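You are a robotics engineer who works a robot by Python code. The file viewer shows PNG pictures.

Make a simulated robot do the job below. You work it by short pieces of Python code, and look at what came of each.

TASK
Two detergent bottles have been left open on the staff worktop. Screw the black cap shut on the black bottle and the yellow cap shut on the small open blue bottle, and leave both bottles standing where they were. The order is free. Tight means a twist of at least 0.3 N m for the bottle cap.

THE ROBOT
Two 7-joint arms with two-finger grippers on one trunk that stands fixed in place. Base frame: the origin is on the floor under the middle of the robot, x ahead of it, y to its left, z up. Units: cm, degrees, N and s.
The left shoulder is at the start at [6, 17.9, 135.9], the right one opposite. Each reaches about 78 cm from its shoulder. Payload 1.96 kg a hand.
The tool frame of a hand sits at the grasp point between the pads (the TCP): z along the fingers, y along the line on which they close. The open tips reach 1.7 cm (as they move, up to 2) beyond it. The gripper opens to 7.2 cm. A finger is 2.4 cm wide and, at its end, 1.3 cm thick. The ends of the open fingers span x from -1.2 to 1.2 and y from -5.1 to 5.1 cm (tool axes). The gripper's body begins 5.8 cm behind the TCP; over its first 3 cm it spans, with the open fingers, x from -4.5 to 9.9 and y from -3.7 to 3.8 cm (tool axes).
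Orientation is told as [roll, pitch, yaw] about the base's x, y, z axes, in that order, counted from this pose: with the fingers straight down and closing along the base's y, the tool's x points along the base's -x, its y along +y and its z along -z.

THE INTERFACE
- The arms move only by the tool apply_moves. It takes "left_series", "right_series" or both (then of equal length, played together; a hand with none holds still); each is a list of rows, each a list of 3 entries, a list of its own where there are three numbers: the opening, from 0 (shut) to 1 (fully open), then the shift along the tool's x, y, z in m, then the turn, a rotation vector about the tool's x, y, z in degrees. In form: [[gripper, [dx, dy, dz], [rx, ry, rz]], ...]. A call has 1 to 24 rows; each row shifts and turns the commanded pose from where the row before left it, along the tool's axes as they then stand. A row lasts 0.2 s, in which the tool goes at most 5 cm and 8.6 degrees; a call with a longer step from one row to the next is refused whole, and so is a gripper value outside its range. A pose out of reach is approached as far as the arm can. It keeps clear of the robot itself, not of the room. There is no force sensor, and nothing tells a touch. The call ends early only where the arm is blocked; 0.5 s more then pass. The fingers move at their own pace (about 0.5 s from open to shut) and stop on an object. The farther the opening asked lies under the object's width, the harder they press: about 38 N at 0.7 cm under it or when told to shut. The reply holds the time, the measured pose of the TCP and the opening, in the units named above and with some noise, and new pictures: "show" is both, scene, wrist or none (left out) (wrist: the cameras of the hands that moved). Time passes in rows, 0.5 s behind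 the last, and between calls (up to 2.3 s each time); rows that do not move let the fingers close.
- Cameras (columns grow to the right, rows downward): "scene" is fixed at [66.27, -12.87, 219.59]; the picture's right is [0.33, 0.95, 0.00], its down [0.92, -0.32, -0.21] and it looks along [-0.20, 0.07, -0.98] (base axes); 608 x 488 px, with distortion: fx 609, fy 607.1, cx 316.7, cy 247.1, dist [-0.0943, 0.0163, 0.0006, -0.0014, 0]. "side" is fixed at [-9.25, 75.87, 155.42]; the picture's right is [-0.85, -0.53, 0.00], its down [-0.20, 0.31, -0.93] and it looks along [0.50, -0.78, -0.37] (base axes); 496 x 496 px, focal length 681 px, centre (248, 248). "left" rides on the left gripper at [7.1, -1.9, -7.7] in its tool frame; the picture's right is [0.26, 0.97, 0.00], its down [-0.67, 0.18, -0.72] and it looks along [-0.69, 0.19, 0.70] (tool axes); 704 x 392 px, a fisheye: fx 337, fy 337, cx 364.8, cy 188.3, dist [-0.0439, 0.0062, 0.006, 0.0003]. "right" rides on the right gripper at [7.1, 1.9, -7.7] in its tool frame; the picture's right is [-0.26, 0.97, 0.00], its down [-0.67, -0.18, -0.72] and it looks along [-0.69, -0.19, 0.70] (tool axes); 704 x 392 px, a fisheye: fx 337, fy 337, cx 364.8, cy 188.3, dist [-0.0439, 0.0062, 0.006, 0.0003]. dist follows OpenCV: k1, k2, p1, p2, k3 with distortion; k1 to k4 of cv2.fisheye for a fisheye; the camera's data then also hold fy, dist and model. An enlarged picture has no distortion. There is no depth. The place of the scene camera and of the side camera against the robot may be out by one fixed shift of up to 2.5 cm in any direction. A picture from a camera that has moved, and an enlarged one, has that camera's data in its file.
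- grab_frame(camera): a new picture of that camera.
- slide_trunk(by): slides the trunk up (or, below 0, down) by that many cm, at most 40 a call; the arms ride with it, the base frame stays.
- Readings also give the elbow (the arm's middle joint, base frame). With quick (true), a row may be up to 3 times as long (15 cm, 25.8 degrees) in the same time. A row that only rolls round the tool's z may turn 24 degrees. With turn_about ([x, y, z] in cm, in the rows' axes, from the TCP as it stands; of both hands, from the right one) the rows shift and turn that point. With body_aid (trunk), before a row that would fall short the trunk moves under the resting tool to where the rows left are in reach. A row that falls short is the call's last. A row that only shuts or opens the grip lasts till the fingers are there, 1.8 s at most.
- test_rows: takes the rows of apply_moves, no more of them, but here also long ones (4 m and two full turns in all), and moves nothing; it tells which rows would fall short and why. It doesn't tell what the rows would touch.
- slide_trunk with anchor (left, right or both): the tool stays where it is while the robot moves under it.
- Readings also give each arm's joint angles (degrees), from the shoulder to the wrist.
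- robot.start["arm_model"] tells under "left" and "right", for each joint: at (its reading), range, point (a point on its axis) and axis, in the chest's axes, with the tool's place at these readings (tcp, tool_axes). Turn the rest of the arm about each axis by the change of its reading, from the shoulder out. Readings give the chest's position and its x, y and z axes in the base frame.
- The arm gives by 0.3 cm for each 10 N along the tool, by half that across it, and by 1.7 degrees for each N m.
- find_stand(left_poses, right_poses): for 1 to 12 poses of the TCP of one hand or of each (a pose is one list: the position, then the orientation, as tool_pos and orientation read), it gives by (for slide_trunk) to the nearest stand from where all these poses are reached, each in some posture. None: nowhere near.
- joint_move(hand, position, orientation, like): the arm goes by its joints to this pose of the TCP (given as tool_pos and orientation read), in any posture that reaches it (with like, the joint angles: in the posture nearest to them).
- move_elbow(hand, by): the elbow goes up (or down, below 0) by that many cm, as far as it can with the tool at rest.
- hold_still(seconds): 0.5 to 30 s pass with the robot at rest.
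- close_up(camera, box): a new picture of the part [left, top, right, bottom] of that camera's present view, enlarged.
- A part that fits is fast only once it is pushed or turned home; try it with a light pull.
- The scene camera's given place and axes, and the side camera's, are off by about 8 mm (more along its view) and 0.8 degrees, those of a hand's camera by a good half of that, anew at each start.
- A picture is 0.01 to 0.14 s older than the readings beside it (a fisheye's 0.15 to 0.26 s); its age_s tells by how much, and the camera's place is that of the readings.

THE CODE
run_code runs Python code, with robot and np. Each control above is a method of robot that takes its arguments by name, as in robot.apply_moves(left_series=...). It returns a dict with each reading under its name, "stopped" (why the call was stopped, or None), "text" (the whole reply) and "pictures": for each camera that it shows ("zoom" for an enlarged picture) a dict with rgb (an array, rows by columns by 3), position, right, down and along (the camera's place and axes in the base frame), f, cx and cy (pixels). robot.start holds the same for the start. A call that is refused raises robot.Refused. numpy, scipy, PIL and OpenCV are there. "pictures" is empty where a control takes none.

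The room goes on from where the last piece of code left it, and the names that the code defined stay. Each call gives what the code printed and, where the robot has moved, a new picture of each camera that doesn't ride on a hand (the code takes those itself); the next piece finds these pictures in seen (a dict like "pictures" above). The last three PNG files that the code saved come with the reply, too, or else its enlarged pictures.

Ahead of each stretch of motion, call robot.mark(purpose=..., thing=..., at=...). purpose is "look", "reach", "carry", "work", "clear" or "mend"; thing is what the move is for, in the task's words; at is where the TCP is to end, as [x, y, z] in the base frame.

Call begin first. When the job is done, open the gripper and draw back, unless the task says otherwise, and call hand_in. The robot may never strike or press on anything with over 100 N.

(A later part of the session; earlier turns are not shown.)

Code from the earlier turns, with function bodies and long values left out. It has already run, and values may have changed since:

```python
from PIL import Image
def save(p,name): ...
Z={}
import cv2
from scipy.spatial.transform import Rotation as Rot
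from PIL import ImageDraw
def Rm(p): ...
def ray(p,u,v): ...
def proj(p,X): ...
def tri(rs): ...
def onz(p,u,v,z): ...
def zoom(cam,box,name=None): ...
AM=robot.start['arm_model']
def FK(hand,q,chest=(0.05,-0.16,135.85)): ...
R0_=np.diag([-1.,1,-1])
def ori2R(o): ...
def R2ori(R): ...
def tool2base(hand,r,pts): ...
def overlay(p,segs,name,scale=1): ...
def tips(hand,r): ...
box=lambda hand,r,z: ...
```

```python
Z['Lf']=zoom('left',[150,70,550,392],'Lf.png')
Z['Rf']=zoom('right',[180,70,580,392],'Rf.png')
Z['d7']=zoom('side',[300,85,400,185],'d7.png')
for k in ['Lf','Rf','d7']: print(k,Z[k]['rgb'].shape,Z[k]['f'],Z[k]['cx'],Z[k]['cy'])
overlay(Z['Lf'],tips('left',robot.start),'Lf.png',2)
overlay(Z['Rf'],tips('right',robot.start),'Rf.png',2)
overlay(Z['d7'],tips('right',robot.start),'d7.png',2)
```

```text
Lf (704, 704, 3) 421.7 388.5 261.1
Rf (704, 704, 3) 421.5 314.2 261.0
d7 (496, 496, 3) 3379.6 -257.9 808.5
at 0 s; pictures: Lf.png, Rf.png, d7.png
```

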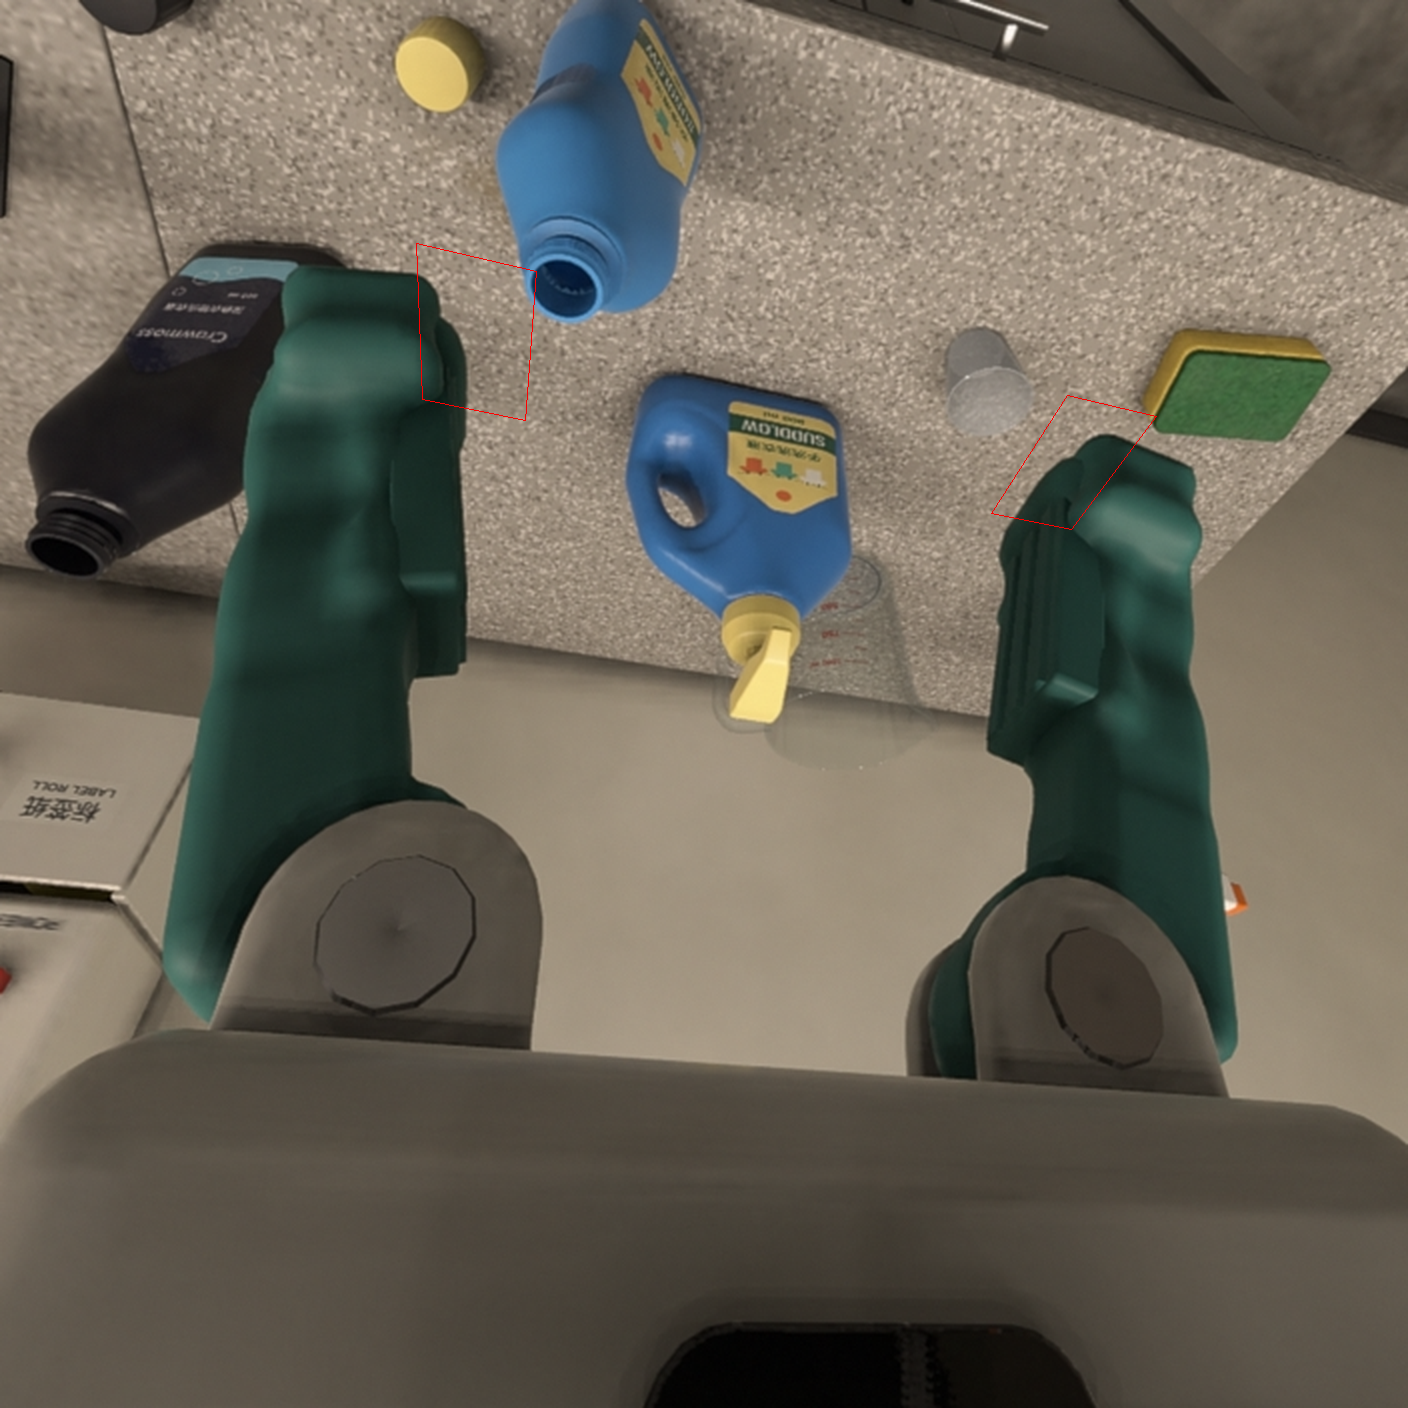

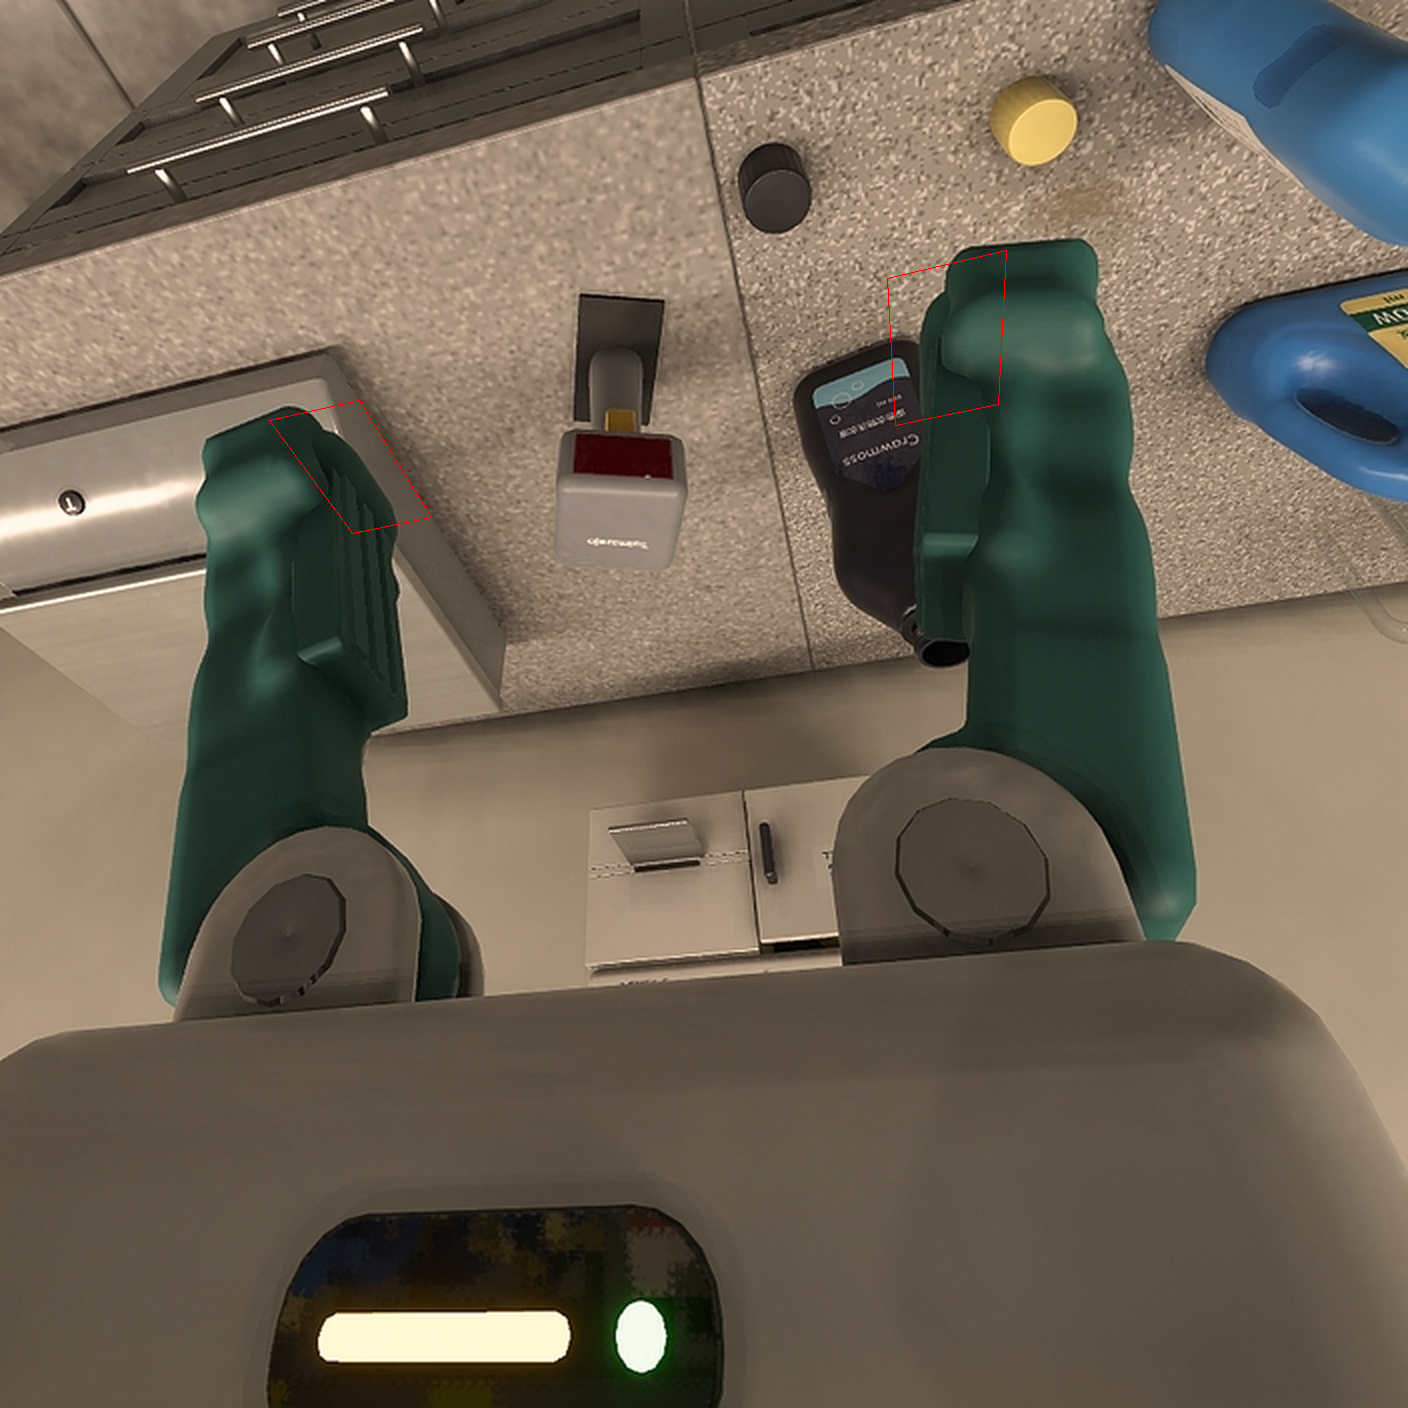

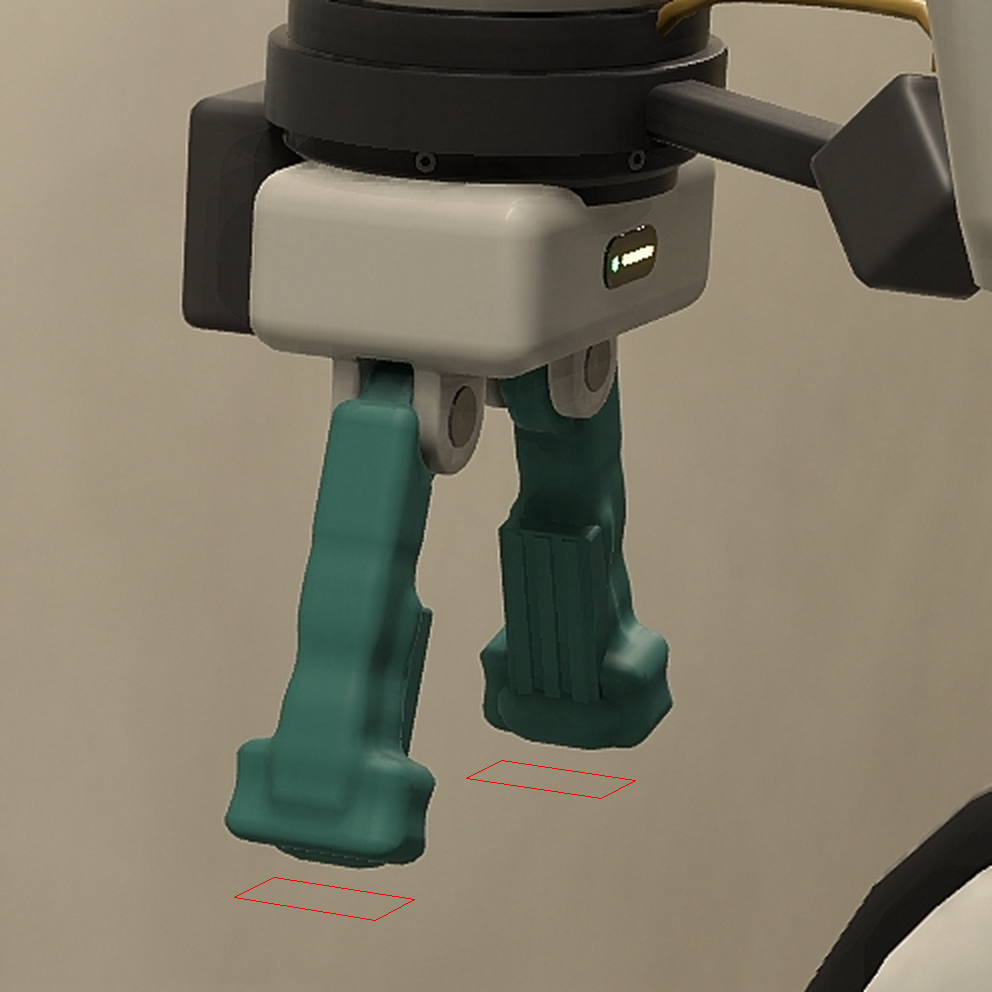

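```python
from scipy.optimize import least_squares
CAM={}
for k in Z: CAM[k]={'s':'scene','d':'side','L':'left','R':'right'}[k[0]]
CAL={c:np.zeros(6) for c in ['scene','side','left','right']}
def corr(p,cam,cal=None):
    d=(cal or CAL)[cam]; R=Rm(p); q=dict(p)
    R2=Rot.from_rotvec(np.radians(d[3:])).as_matrix()@R
    q['position']=np.array(p['position'])+R.T@d[:3]; q['right'],q['down'],q['along']=R2
    return q
def C(k): return corr(Z[k],CAM[k])
h2=lambda u,v:((u+.5)/2-.5,(v+.5)/2-.5)
W={
'bcap':{'s5':(398,119),'d5':(221.5,350),'d3':(400,163),'L1':(168,254),'R2':(328.5,162.5)},
'ycap':{'s2':(117.5,369),'L1':(442,327),'R2':(602.5,89.5)},
'blue':{'s2':(417,138.5),'d2':(280,375),'L1':(553,511),'R1':(467,447)},
'black':{'s3':(297.5,245),'d2':(246.5,58),'L2':(285,529)},
'sb1':{'s5':(307,272),'d5':(208,312),'R2':(210,266),'L1':(84,319),'L2':(231,28)},
'sb2':{'s5':(301,454),'d5':(122,257),'L1':(75,449),'L2':(222,184)},
'sb3':{'d5':(270,290),'R2':(121,261)},
'sb4':{'s5':(202,453),'R2':(115,391)},
}
# gripper points: name -> list of (pic, hand, sign_x, sign_y, uv)
G={'piv':[('Lf','left',1,-1,h2(398,930)),('Lf','left',1,1,h2(1105,995)),('Rf','right',1,-1,h2(288,936)),('Rf','right',1,1,h2(972,868)),
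          ('d6','left',1,1,h2(297,542)),('d6','left',1,-1,h2(473,473)),('d7','right',1,1,h2(463,416)),('d7','right',1,-1,h2(597,358))],
   'pad':[('Lf','left',1,-1,h2(455,575)),('Lf','left',1,1,h2(1050,680)),('Rf','right',1,1,h2(925,535)),('Rf','right',1,-1,h2(335,642)),
          ('Lf','left',-1,-1,h2(465,662)),('Lf','left',-1,1,h2(988,748)),('Rf','right',-1,1,h2(918,630)),('Rf','right',-1,-1,h2(408,716)),
          ('d6','left',-1,-1,h2(410,617)),('d6','left',1,-1,h2(481,626)),('d7','right',-1,-1,h2(500,530)),('d7','right',1,-1,h2(585,540))],
   'led':[('d6','left',1,1,h2(435,402)),('d7','right',1,1,h2(615,264)),('Rf','right',1,1,h2(641,1336))]}
G0={'piv':[1.1,2,-5.5],'pad':[.6,3,-2.3],'led':[2.6,.6,-7.7]}
RD={k:robot.start for k in Z}
PL=[]  # plane matches: (pic1,uv1 array,pic2,uv2 array)
cams=['scene','side','left','right']
def BA(verbose=True):
    global CAL,WP,GP,HT
    wn=list(W); gn=list(G)
    x0=np.r_[np.concatenate([CAL[c] for c in cams]),np.concatenate([tri([ray(C(k),*uv) for k,uv in W[n].items()])[0] for n in wn]),np.concatenate([G0[n] for n in gn]),88.3,0,0,0]
    def unpack(x):
        cal={c:x[6*i:6*i+6] for i,c in enumerate(cams)}; o=24
        wp={n:x[o+3*i:o+3*i+3] for i,n in enumerate(wn)}; o+=3*len(wn)
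        gp={n:x[o+3*i:o+3*i+3] for i,n in enumerate(gn)}; o+=3*len(gn)
        return cal,wp,gp,x[o],x[o+1:o+4]
    def res(x,show=False):
        cal,wp,gp,h,sh=unpack(x); r=[]
        P={k:corr(Z[k],CAM[k],cal) for k in Z}
        for c in cams:
            if c in('scene','side'):
                R=Rm(robot.start['pictures'][c]); r+=list((cal[c][:3]-R@sh)/np.array([.45,.45,.8])); r+=list(cal[c][3:]/.46)
            else: r+=list(cal[c][:3]/.28); r+=list(cal[c][3:]/.27)
        r+=list(sh/1.0)
        for n in wn:
            for k,uv in W[n].items():
                e=(proj(P[k],wp[n])[0]-uv); dist=np.linalg.norm(wp[n]-P[k]['position'])
                s=np.hypot(1.0,0.05*P[k]['f']/dist); r+=list(e/s)
                if show: print(n,k,e.round(1),round(s,1))
        for n in gn:
            for k,hand,sx,sy,uv in G[n]:
                X=tool2base(hand,RD[k],gp[n]*[sx,sy,1]); e=proj(P[k],X)[0]-uv
                dist=np.linalg.norm(X-P[k]['position']); s=np.hypot(1.5,0.07*P[k]['f']/dist); r+=list(e/s)
                if show: print(n,k,e.round(1),round(s,1))
        for k1,u1,k2,u2 in PL:
            e=(onzs(P[k1],u1,h)-onzs(P[k2],u2,h))[:,:2]
            r+=list((e/0.04/np.sqrt(max(1,len(e)/8))).ravel())
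            if show: print(k1,k2,len(e),e.mean(0).round(3),e.std(0).round(3))
        r+=EXTRA(P,wp,gp,h)
        return np.array(r)
    s=least_squares(res,x0,loss='soft_l1',f_scale=2.0)
    CAL,WP,GP,HT,sh=unpack(s.x)
    if verbose: res(s.x,True)
    cov=np.linalg.inv(s.jac.T@s.jac); sd=unpack(np.sqrt(np.diag(cov)))
    for c in cams: print(c,CAL[c].round(2),sd[0][c].round(2))
    for n in wn: print(n,WP[n].round(2),sd[1][n].round(2))
    for n in gn: print(n,GP[n].round(2),sd[2][n].round(2))
    print('table',round(HT,2),round(sd[3],2),'shift',sh.round(2),'cost',s.cost)
def onzs(p,uv,h):
    uv=np.array(uv,float).reshape(-1,2)
    K=np.array([[p['f'],0,p['cx']],[0,p.get('fy',p['f']),p['cy']],[0,0,1.]]); m=p.get('model')
    if m=='fisheye': n=cv2.fisheye.undistortPoints(uv.reshape(-1,1,2),K,np.array(p['dist'],float)).reshape(-1,2)
    elif m=='radial': n=cv2.undistortPoints(uv.reshape(-1,1,2),K,np.array(p['dist'],float)).reshape(-1,2)
    else: n=(uv-[p['cx'],p['cy']])/p['f']
    d=np.c_[n,np.ones(len(n))]@Rm(p); o=np.array(p['position'])
    return o+d*((h-o[2])/d[:,2])[:,None]
def EXTRA(P,wp,gp,h): return []
BA()
```

```text
bcap s5 [-0.5 -0.4] 1.3
bcap d5 [ 1.1 -1.1] 1.3
bcap d3 [1.  1.1] 1.3
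bcap L1 [0.7 1.6] 1.2
bcap R2 [-0.1 -0.1] 1.3
ycap s2 [0.9 0.2] 1.7
ycap L1 [-0.8  0.4] 1.2
ycap R2 [-0.1 -0.7] 1.3
blue s2 [-0.   0.2] 1.9
blue d2 [ 0.3 -0.3] 1.7
blue L1 [ 0.7 -0.4] 1.5
blue R1 [-0.1  0.4] 1.1
black s3 [-1.2 -0.2] 2.1
black d2 [-0.4 -0.8] 1.5
black L2 [ 0.6 -0.3] 1.3
sb1 s5 [0.5 0.3] 1.3
sb1 d5 [-1.5  1. ] 1.2
sb1 R2 [1.  1.1] 1.3
sb1 L1 [-1.1 -0.8] 1.1
sb1 L2 [-0.1 -0.6] 1.2
sb2 s5 [-0.1 -0. ] 1.3
sb2 d5 [ 0.3 -0. ] 1.2
sb2 L1 [0.4 0.2] 1.1
sb2 L2 [-0.2  0. ] 1.2
sb3 d5 [-0.3 -0.2] 1.2
sb3 R2 [-0.2 -0.3] 1.3
sb4 s5 [ 0.3 -0. ] 1.3
sb4 R2 [-0.3  0.1] 1.2
piv Lf [-0.1 -0.7] 4.9
piv Lf [ 0.3 -0.5] 4.2
piv Rf [-1.9  0.9] 4.2
piv Rf [-1.2 -0.3] 4.9
piv d6 [ 0.2 -1. ] 2.6
piv d6 [-0.8 -0.1] 2.5
piv d7 [-0.4 -0.3] 2.7
piv d7 [-0.2  1.2] 2.6
pad Lf [2.  0.5] 4.0
pad Lf [ 1.1 -2. ] 3.6
pad Rf [-1.9  1.6] 4.0
pad Rf [ 2.9 -1.3] 3.5
pad Lf [-3.2  3.4] 3.6
pad Lf [ 0.2 -0.1] 3.3
pad Rf [3.  1.8] 3.5
pad Rf [-1.6 -1.3] 3.2
pad d6 [0.4 0.1] 2.5
pad d6 [-1.   2.3] 2.5
pad d7 [ 0.2 -0.6] 2.6
pad d7 [0.  0.1] 2.6
led d6 [ 0.4 -0.8] 2.6
led d7 [-0.2 -0.2] 2.7
led Rf [ 0.6 -1. ] 6.8
Traceback (most recent call last):
  File "code9", line 84, in <module>
    BA()
    ~~^^
  File "code9", line 70, in BA
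    cov=np.linalg.inv(s.jac.T@s.jac); sd=unpack(np.sqrt(np.diag(cov)))
numpy.linalg.LinAlgError: Singular matrix
at 0 s; pictures: none, as the robot has not moved
```

```python
RES=0.08
def ortho(p,h,x0,x1,y0,y1):
    xs=np.arange(x0,x1,RES); ys=np.arange(y0,y1,RES)
    X,Y=np.meshgrid(xs,ys,indexing='ij'); P=np.c_[X.ravel(),Y.ravel(),np.full(X.size,h)]
    if p.get('model')=='radial': raise ValueError
    uv=proj(p,P).astype(np.float32); front=((P-p['position'])@np.array(p['along']))>0.5
    uv[~front]=-100
    g=cv2.cvtColor(p['rgb'],cv2.COLOR_RGB2GRAY).astype(np.float32)
    im=cv2.remap(g,uv[:,0].reshape(X.shape),uv[:,1].reshape(X.shape),cv2.INTER_CUBIC,borderValue=0)
    ok=(front&(uv[:,0]>1)&(uv[:,1]>1)&(uv[:,0]<g.shape[1]-2)&(uv[:,1]<g.shape[0]-2)).reshape(X.shape)
    im=cv2.GaussianBlur(im,(0,0),1.0)-cv2.GaussianBlur(im,(0,0),5)
    return im,ok
def match(k1,k2,h,area=(43,85,-40,40),n=20,s=14,th=0.6,add=True):
    p1,p2=C(k1),C(k2)
    a,oa=ortho(p1,h,*area); b,ob=ortho(p2,h,*area); U1=[];U2=[];D=[]
    for i in range(n+s,a.shape[0]-n-s,n):
        for j in range(n+s,a.shape[1]-n-s,n):
            if not(oa[i-n:i+n,j-n:j+n].all() and ob[i-n-s:i+n+s,j-n-s:j+n+s].all()): continue
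            t=a[i-n:i+n,j-n:j+n]
            sub=t.reshape(4,n//2,4,n//2).std(axis=(1,3))
            if sub.min()<0.4*sub.max() or sub.min()<1: continue
            c=cv2.matchTemplate(b[i-n-s:i+n+s,j-n-s:j+n+s],t,cv2.TM_CCOEFF_NORMED)
            ii,jj=np.unravel_index(c.argmax(),c.shape)
            if c.max()<th or ii in(0,2*s) or jj in(0,2*s): continue
            di=0.5*(c[ii-1,jj]-c[ii+1,jj])/(c[ii-1,jj]-2*c[ii,jj]+c[ii+1,jj]); dj=0.5*(c[ii,jj-1]-c[ii,jj+1])/(c[ii,jj-1]-2*c[ii,jj]+c[ii,jj+1])
            X1=np.array([area[0]+i*RES,area[2]+j*RES,h]); d=np.array([ii+di-s,jj+dj-s,0])*RES
            U1.append(proj(p1,X1)[0]);U2.append(proj(p2,X1+d)[0]);D.append(d[:2])
    D=np.array(D)
    if len(D)>=4:
        keep=np.linalg.norm(D-np.median(D,0),axis=1)<0.45
        print(k1,k2,len(D),keep.sum(),np.median(D,0).round(2),D[keep].std(0).round(2))
        if add and keep.sum()>=4:
            idx=np.where(keep)[0]; idx=idx[np.linspace(0,len(idx)-1,min(len(idx),40)).astype(int)]
            PL.append((k1,np.array(U1)[idx],k2,np.array(U2)[idx]))
    else: print(k1,k2,'few',len(D))
def addz(k,cam,box,rd=None):
    Z[k]=zoom(cam,box); CAM[k]=cam; RD[k]=rd
for n in WP: print(n,WP[n].round(2))
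addz('s8','scene',[330,270,450,380]); addz('s9','scene',[395,215,520,320]); addz('s10','scene',[340,350,480,470])
addz('d8','side',[50,380,170,496]); addz('L3','left',[300,20,480,140]); addz('L4','left',[220,40,340,240]); addz('R3','right',[520,0,680,130])
h=WP['sb1'][2]-0.35
for a,b in [('s1','L1'),('s1','R2'),('L1','R2'),('s1','d3'),('s8','d4'),('s8','L4'),('s9','L3'),('s9','R3'),('s9','d8'),('s5','R2'),('s5','L1'),('s10','d4'),('s10','L4'),('s8','R3'),('L3','R3'),('s5','d5')]:
    match(a,b,h)
BA(False)
```

```text
bcap [ 49.77 -17.    91.16]
ycap [49.79 -3.09 90.71]
blue [ 48.45   6.43 108.91]
black [ 65.87 -13.   110.96]
sb1 [ 56.06 -24.78  88.11]
sb2 [ 65.6  -28.28  88.12]
sb3 [ 54.23 -30.06  88.01]
sb4 [ 63.69 -33.49  88.31]
s1 L1 64 64 [0.08 0.03] [0.02 0.05]
s1 R2 29 29 [0.11 0.03] [0.01 0.01]
L1 R2 28 28 [0.   0.02] [0.02 0.01]
s1 d3 28 28 [ 0.17 -0.  ] [0.01 0.01]
s8 d4 34 34 [0.2  0.06] [0.02 0.02]
s8 L4 31 31 [0.06 0.14] [0.03 0.03]
s9 L3 55 55 [-0.04  0.19] [0.02 0.03]
s9 R3 45 45 [0.01 0.15] [0.01 0.03]
s9 d8 12 12 [0.16 0.1 ] [0.01 0.01]
s5 R2 27 27 [0.09 0.03] [0.01 0.01]
s5 L1 28 28 [0.08 0.01] [0.02 0.01]
s10 d4 33 33 [0.21 0.03] [0.01 0.01]
s10 L4 24 24 [0.06 0.15] [0.01 0.01]
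s8 R3 18 18 [0.03 0.05] [0.03 0.01]
L3 R3 54 53 [ 0.07 -0.06] [0.02 0.02]
s5 d5 32 32 [0.16 0.  ] [0.01 0.01]
scene [-1.8   0.57 -0.12  0.2  -0.89 -0.15] [0.19 0.26 0.27 0.11 0.08 0.09]
side [ 0.49 -0.42  0.45  0.19  0.27  0.31] [0.15 0.21 0.2  0.03 0.09 0.04]
left [0.43 0.05 0.28 0.05 0.   0.17] [0.03 0.16 0.16 0.04 0.09 0.06]
right [-0.02  0.39  0.13  0.26 -0.15 -0.11] [0.03 0.16 0.16 0.05 0.07 0.06]
bcap [ 49.83 -16.95  91.16] [0.09 0.06 0.24]
ycap [49.86 -3.01 90.71] [0.09 0.05 0.26]
blue [ 48.45   6.47 108.95] [0.08 0.05 0.23]
black [ 65.98 -13.04 110.92] [0.11 0.07 0.23]
sb1 [ 56.15 -24.74  88.08] [0.1  0.08 0.25]
sb2 [ 65.7  -28.26  88.09] [0.12 0.09 0.25]
sb3 [ 54.26 -30.    88.07] [0.14 0.12 0.27]
sb4 [ 63.86 -33.45  88.22] [0.13 0.09 0.29]
piv [ 0.91  2.5  -5.69] [0.07 0.04 0.22]
pad [ 0.74  2.9  -2.71] [0.03 0.04 0.22]
led [ 2.46  0.67 -7.88] [0.1  0.07 0.22]
table 87.83 0.24 shift [ 0.04 -1.34  0.03] cost 29.31130439193448
at 0 s; pictures: 040_zoom.png, 041_zoom.png, 042_zoom.png
```

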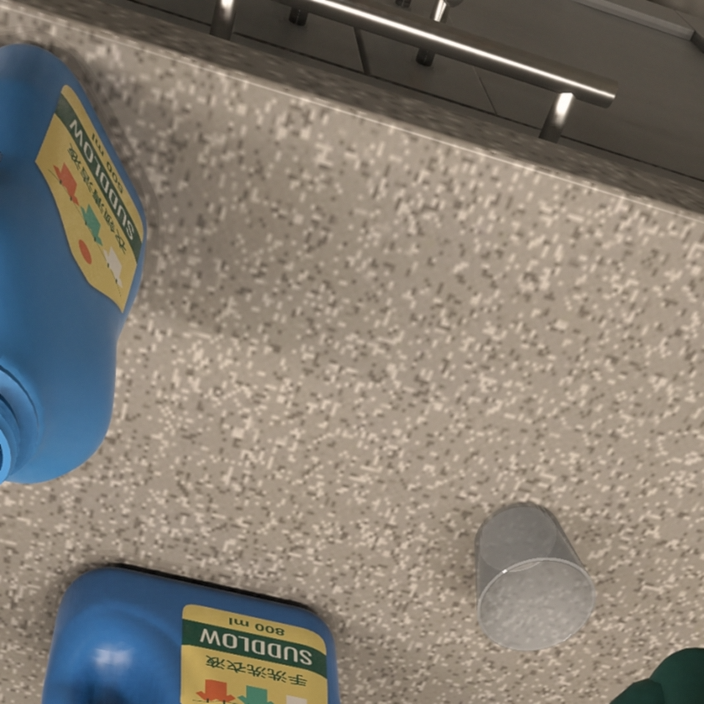

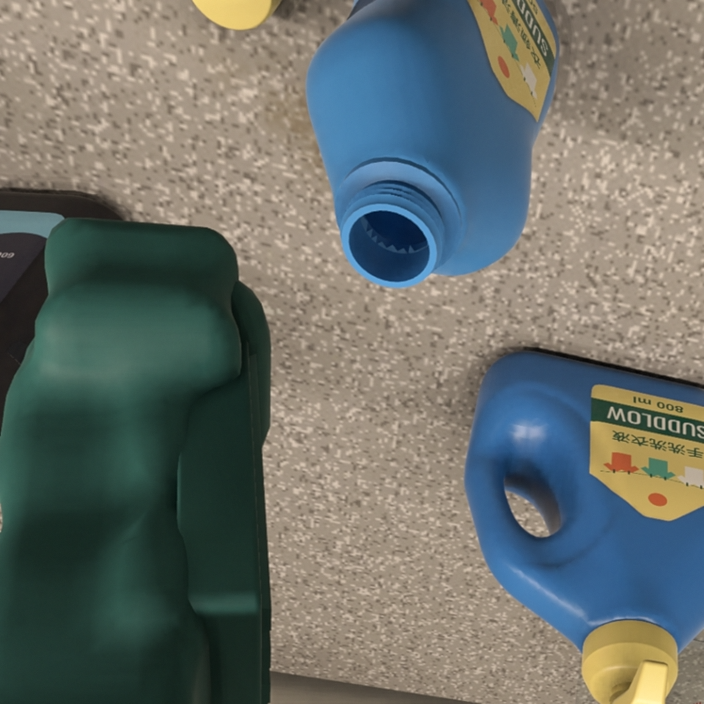

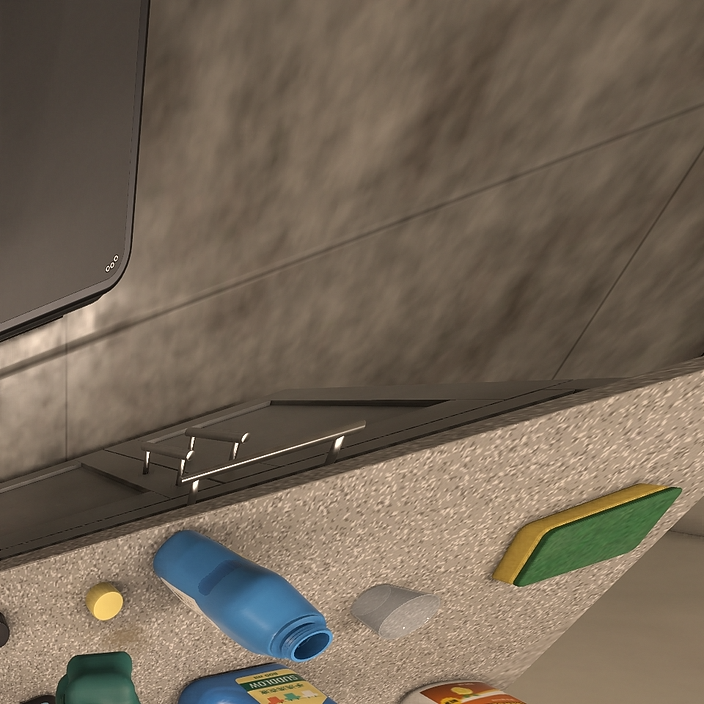

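```python
from scipy.interpolate import PchipInterpolator
def bluemask(p):
    im=p['rgb'].astype(int); return (im[...,2]-im[...,0]>25)
def contour_pts(m,seed):
    m=cv2.morphologyEx(m.astype(np.uint8),cv2.MORPH_OPEN,np.ones((3,3)))
    n,l=cv2.connectedComponents(m); mm=(l==l[seed[1],seed[0]]).astype(np.uint8)
    c=max(cv2.findContours(mm,cv2.RETR_EXTERNAL,cv2.CHAIN_APPROX_NONE)[0],key=len)[:,0,:]
    H,Wd=m.shape; c=c[(c[:,0]>2)&(c[:,1]>2)&(c[:,0]<Wd-3)&(c[:,1]<H-3)]
    return c[::max(1,len(c)//110)]
def rays(p,uv):
    X=onzs(p,uv,0.); d=X-p['position']; return d/np.linalg.norm(d,axis=1)[:,None]
def prof(par,zs):
    k=len(zs); return PchipInterpolator(zs,par[4:4+k]),PchipInterpolator(zs,par[4+k:4+2*k])
def bottle_f(par,zs,X):
    cx,cy,yaw,n=par[:4]; fa,fb=prof(par,zs); z=np.clip(X[...,2],zs[0],zs[-1])
    c,s=np.cos(np.radians(yaw)),np.sin(np.radians(yaw)); u=(X[...,0]-cx)*c+(X[...,1]-cy)*s; v=-(X[...,0]-cx)*s+(X[...,1]-cy)*c
    a,b=fa(z),fb(z); t=np.clip((z-zs[-3])/(zs[-1]-zs[-3]),0,1); nn=n+(2-n)*t
    rr=(np.abs(u/a)**nn+np.abs(v/b)**nn)**(1/nn)
    return (rr-1)*np.hypot(u,v)/np.maximum(rr,1e-6)
def fit_bottle(data,par,zs):
    zz=np.linspace(zs[0],zs[-1],90); PT=[]
    for k,uv in data:
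        p=C(k); d=rays(p,uv); PT.append(p['position']+d[:,None,:]*((zz[None,:]-p['position'][2])/d[:,2:3])[...,None])
    PT=np.concatenate(PT); par0=np.array(par,float); k=len(zs)
    def r(x): return np.r_[bottle_f(x,zs,PT).min(1)/0.05,(x[:2]-par0[:2])/0.03,(x[4:]-par0[4:])/0.7,np.diff(x[4+k:]/x[4:4+k])[:-2]/0.02]
    s=least_squares(r,par0,loss='cauchy'); print(s.x[:4].round(2)); print(np.c_[zs,s.x[4:4+k],s.x[4+k:]].round(2)); print('med',np.median(np.abs(s.fun))*0.05)
    return s.x
def rings(par,zs,zl):
    fa,fb=prof(par,zs); S=[]; t=np.linspace(0,2*np.pi,60); c,s=np.cos(np.radians(par[2])),np.sin(np.radians(par[2]))
    for z in zl:
        tt=np.clip((z-zs[-3])/(zs[-1]-zs[-3]),0,1); n=par[3]+(2-par[3])*tt
        u=fa(z)*np.sign(np.cos(t))*np.abs(np.cos(t))**(2/n); v=fb(z)*np.sign(np.sin(t))*np.abs(np.sin(t))**(2/n)
        S.append(np.c_[par[0]+u*c-v*s,par[1]+u*s+v*c,np.full(60,z)])
    return S
zsB=np.array([88.2,90,93,96,98,100,102,103.5,105,106.7])
data=[('s2',contour_pts(bluemask(Z['s2']),(320,150))),('d3',contour_pts(bluemask(Z['d3']),(150,200))),('L1',contour_pts(bluemask(Z['L1']),(570,400))),('R1',contour_pts(bluemask(Z['R1']),(400,400)))]
PB=fit_bottle(data,[48.45,6.47,46,2.8]+[4.4,4.5,4.3,3.9,3.9,4.2,4.3,3.9,3,2]+[2.7,2.8,2.7,2.5,2.5,2.7,2.8,2.6,2.3,2],zsB)
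def darkmask(p,t=70):
    return cv2.GaussianBlur(p['rgb'].astype(np.float32).mean(2),(0,0),1)<t
zsK=np.array([88.2,90,93,96.5,99,101,103.5,105,106.8,108.7])
dk=[]
c=contour_pts(darkmask(Z['s3'],95),(200,300)); dk.append(('s3',c[~((c[:,0]>265)&(c[:,0]<400)&(c[:,1]>290))]))
c=contour_pts(darkmask(Z['d2'],62),(260,250)); dk.append(('d2',c[(c[:,1]>110)&(c[:,1]<400)&((c[:,0]<200)|(c[:,0]>300))&(c[:,0]>160)&(c[:,0]<350)]))
dk.append(('d2',np.array([(178,400),(180,440),(177,330),(175,280),(170,230),(172,195),(183,160),(196,125),(305,115),(322,145),(333,175),(335,210),(335,260),(338,300),(342,350),(346,400)])))
dk.append(('L2',np.array([(440,212),(500,211),(550,216),(410,225),(380,260),(345,308),(310,343),(275,378),(250,410),(249,440),(255,468),(370,517),(410,496),(450,476)])))
dk.append(('R2',np.array([(450,308),(410,319),(370,333),(347,355),(345,380),(354,420),(370,460),(383,500),(387,540),(395,567),(420,590),(450,607)])))
PK=fit_bottle(dk,[65.98,-13.04,102,2.8]+[4.6,4.7,4.5,4.2,4.2,4.5,4.7,4.2,3.2,2.1]+[2.8,2.9,2.8,2.6,2.6,2.8,2.9,2.7,2.4,2.1],zsK)
overlay(C('L1'),rings(PB,zsB,zsB)+rings(PK,zsK,zsK),'o1.png')
overlay(C('d1'),rings(PB,zsB,zsB)+rings(PK,zsK,zsK),'o2.png',2)
overlay(C('s1'),rings(PB,zsB,zsB[[0,3,6]])+rings(PK,zsK,zsK[[0,3,6]]),'o3.png',2)
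```

```text
[48.5   6.46 41.01  2.88]
[[ 88.2    4.18   2.02]
 [ 90.     4.4    2.77]
 [ 93.     4.38   2.62]
 [ 96.     3.99   2.34]
 [ 98.     3.61   2.01]
 [100.     3.57   1.99]
 [102.     4.09   2.54]
 [103.5    4.16   2.44]
 [105.     3.36   2.22]
 [106.7    2.24   2.03]]
med 0.047723531753327116
[ 65.94 -12.97 101.35   3.22]
[[ 88.2    4.52   2.69]
 [ 90.     4.84   2.9 ]
 [ 93.     4.82   2.83]
 [ 96.5    4.42   2.59]
 [ 99.     4.33   2.55]
 [101.     4.23   2.64]
 [103.5    4.46   2.75]
 [105.     4.58   2.49]
 [106.8    3.55   2.32]
 [108.7    2.07   2.08]]
med 0.02595384697048674
at 0 s; pictures: o1.png, o2.png, o3.png
```

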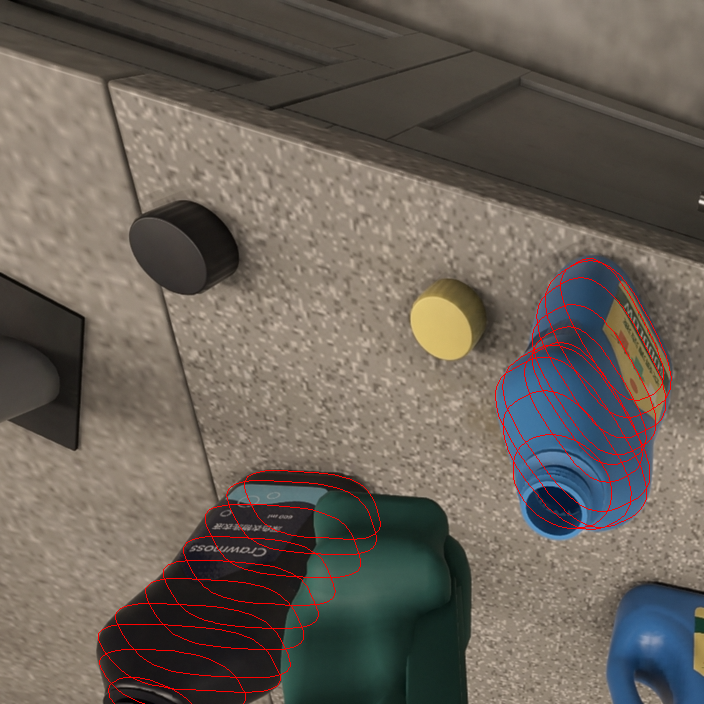

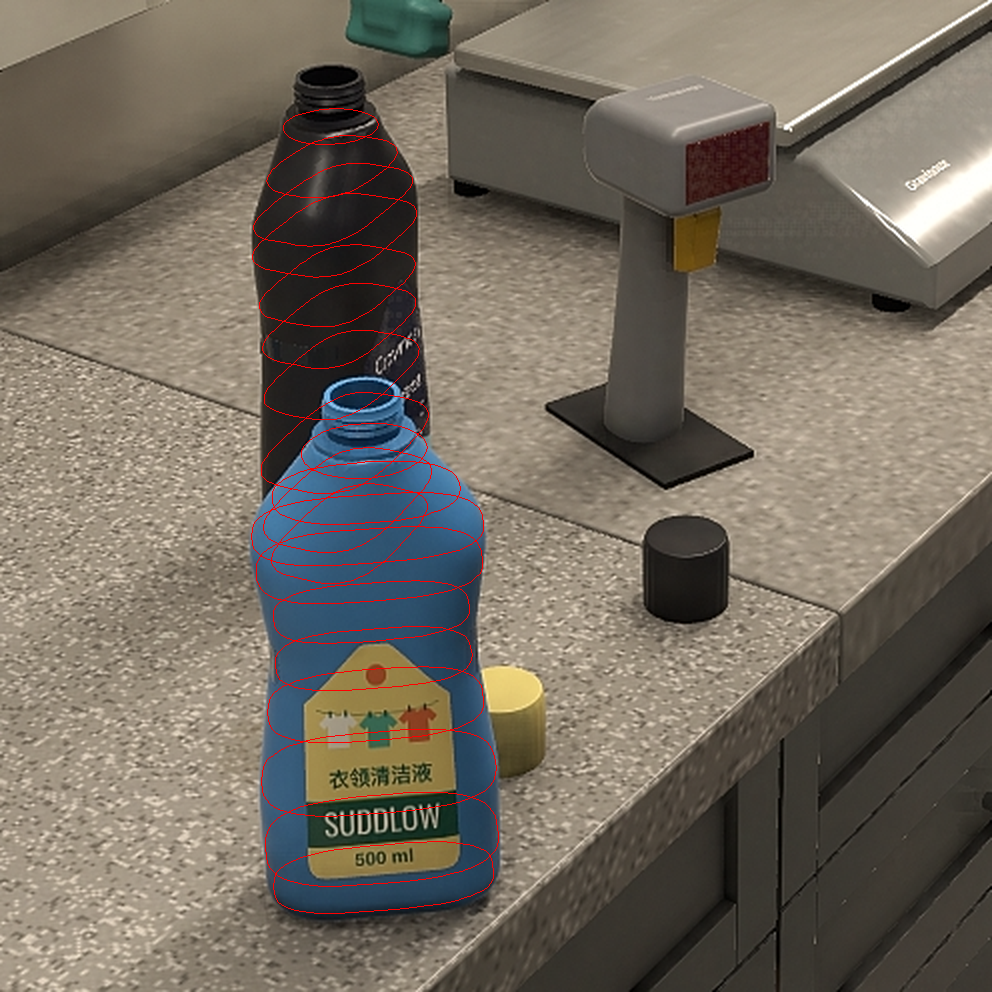

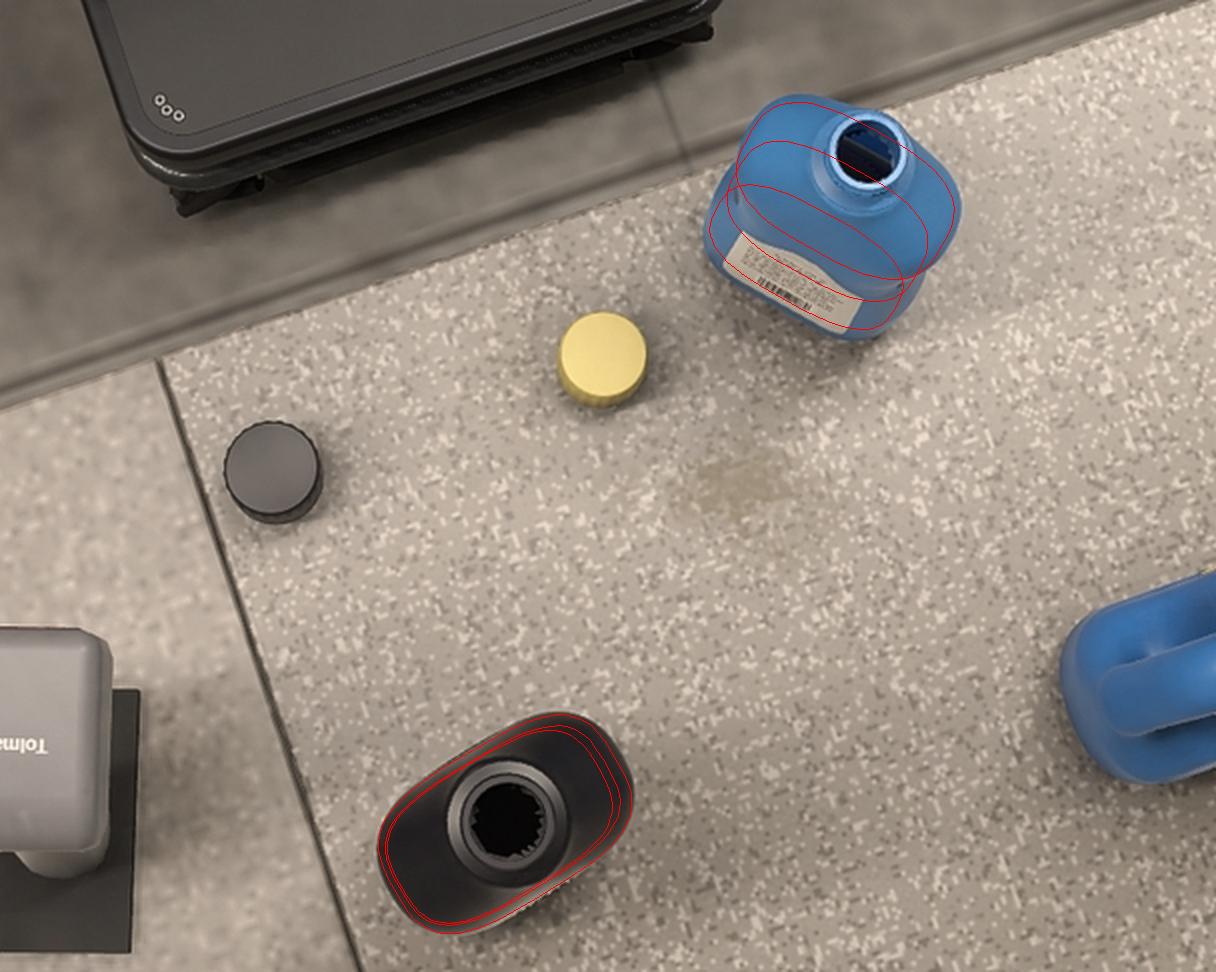

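```python
addz('d9','side',[140,0,300,160],robot.start); addz('s11','scene',[60,0,260,200],robot.start)
def circ(c,n,r):
    n=np.array(n,float);n/=np.linalg.norm(n);a=np.cross(n,[0.3,0.1,1]);a/=np.linalg.norm(a);b=np.cross(n,a);t=np.linspace(0,2*np.pi,40)
    return np.array(c)+r*(np.outer(np.cos(t),a)+np.outer(np.sin(t),b))
def armrings(hand,q):
    p,T,pts,ax=FK(hand,q); S=[]
    for s in [0,4,8,12,16,20]:
        d=ax[4]*np.sign(ax[4]@(pts[4]-pts[5])); S.append(circ(pts[5]+d*s,d,3.5))
    for s in [-3.5,3.5]: S.append(circ(pts[5]+ax[5]*s,ax[5],3.5))
    for z in [-10,-14]: S.append(circ(p+T[:,2]*z,T[:,2],3.5))
    return S
overlay(C('d9'),armrings('left',robot.start['left_joint angles']),'o1.png',2)
overlay(C('s11'),armrings('right',robot.start['right_joint angles']),'o2.png',2)
# pump bottle and scanner
print('nozzle',tri([ray(C('s4'),283,216),ray(C('d4'),68,103),ray(C('Lf'),*h2(780,632))]))
print('scanner',tri([ray(C('s5'),212,311),ray(C('d5'),214,38),ray(C('R2'),160,518)]))
for uv in [(165,290),(190,327),(175,268),(328,265)]: print(onz(C('s4'),*uv,93).round(1))
for uv in [(150,232),(285,232),(285,380),(150,380)]: print(onz(C('s5'),*uv,103).round(1))
print('edge',onz(C('s5'),320,45,HT),onz(C('s4'),330,2,HT))
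```

```text
nozzle (array([ 64.91402915,  18.86817164, 109.43701676]), [0.11, 0.11, 0.06])
scanner (array([ 57.87230837, -28.35268023, 106.82680639]), [0.05, 0.05, 0.06])
[67.9  9.2 93. ]
[72.3 10.3 93. ]
[66.1 11.1 93. ]
[71.1 26.5 93. ]
[ 52.7 -30.6 103. ]
[ 55. -24. 103.]
[ 62.1 -26.3 103. ]
[ 59.8 -32.7 103. ]
edge [ 43.82951026 -19.93981239  87.82670244] [43.62344792 40.25789021 87.82670244]
at 0 s; pictures: o1.png, o2.png
```

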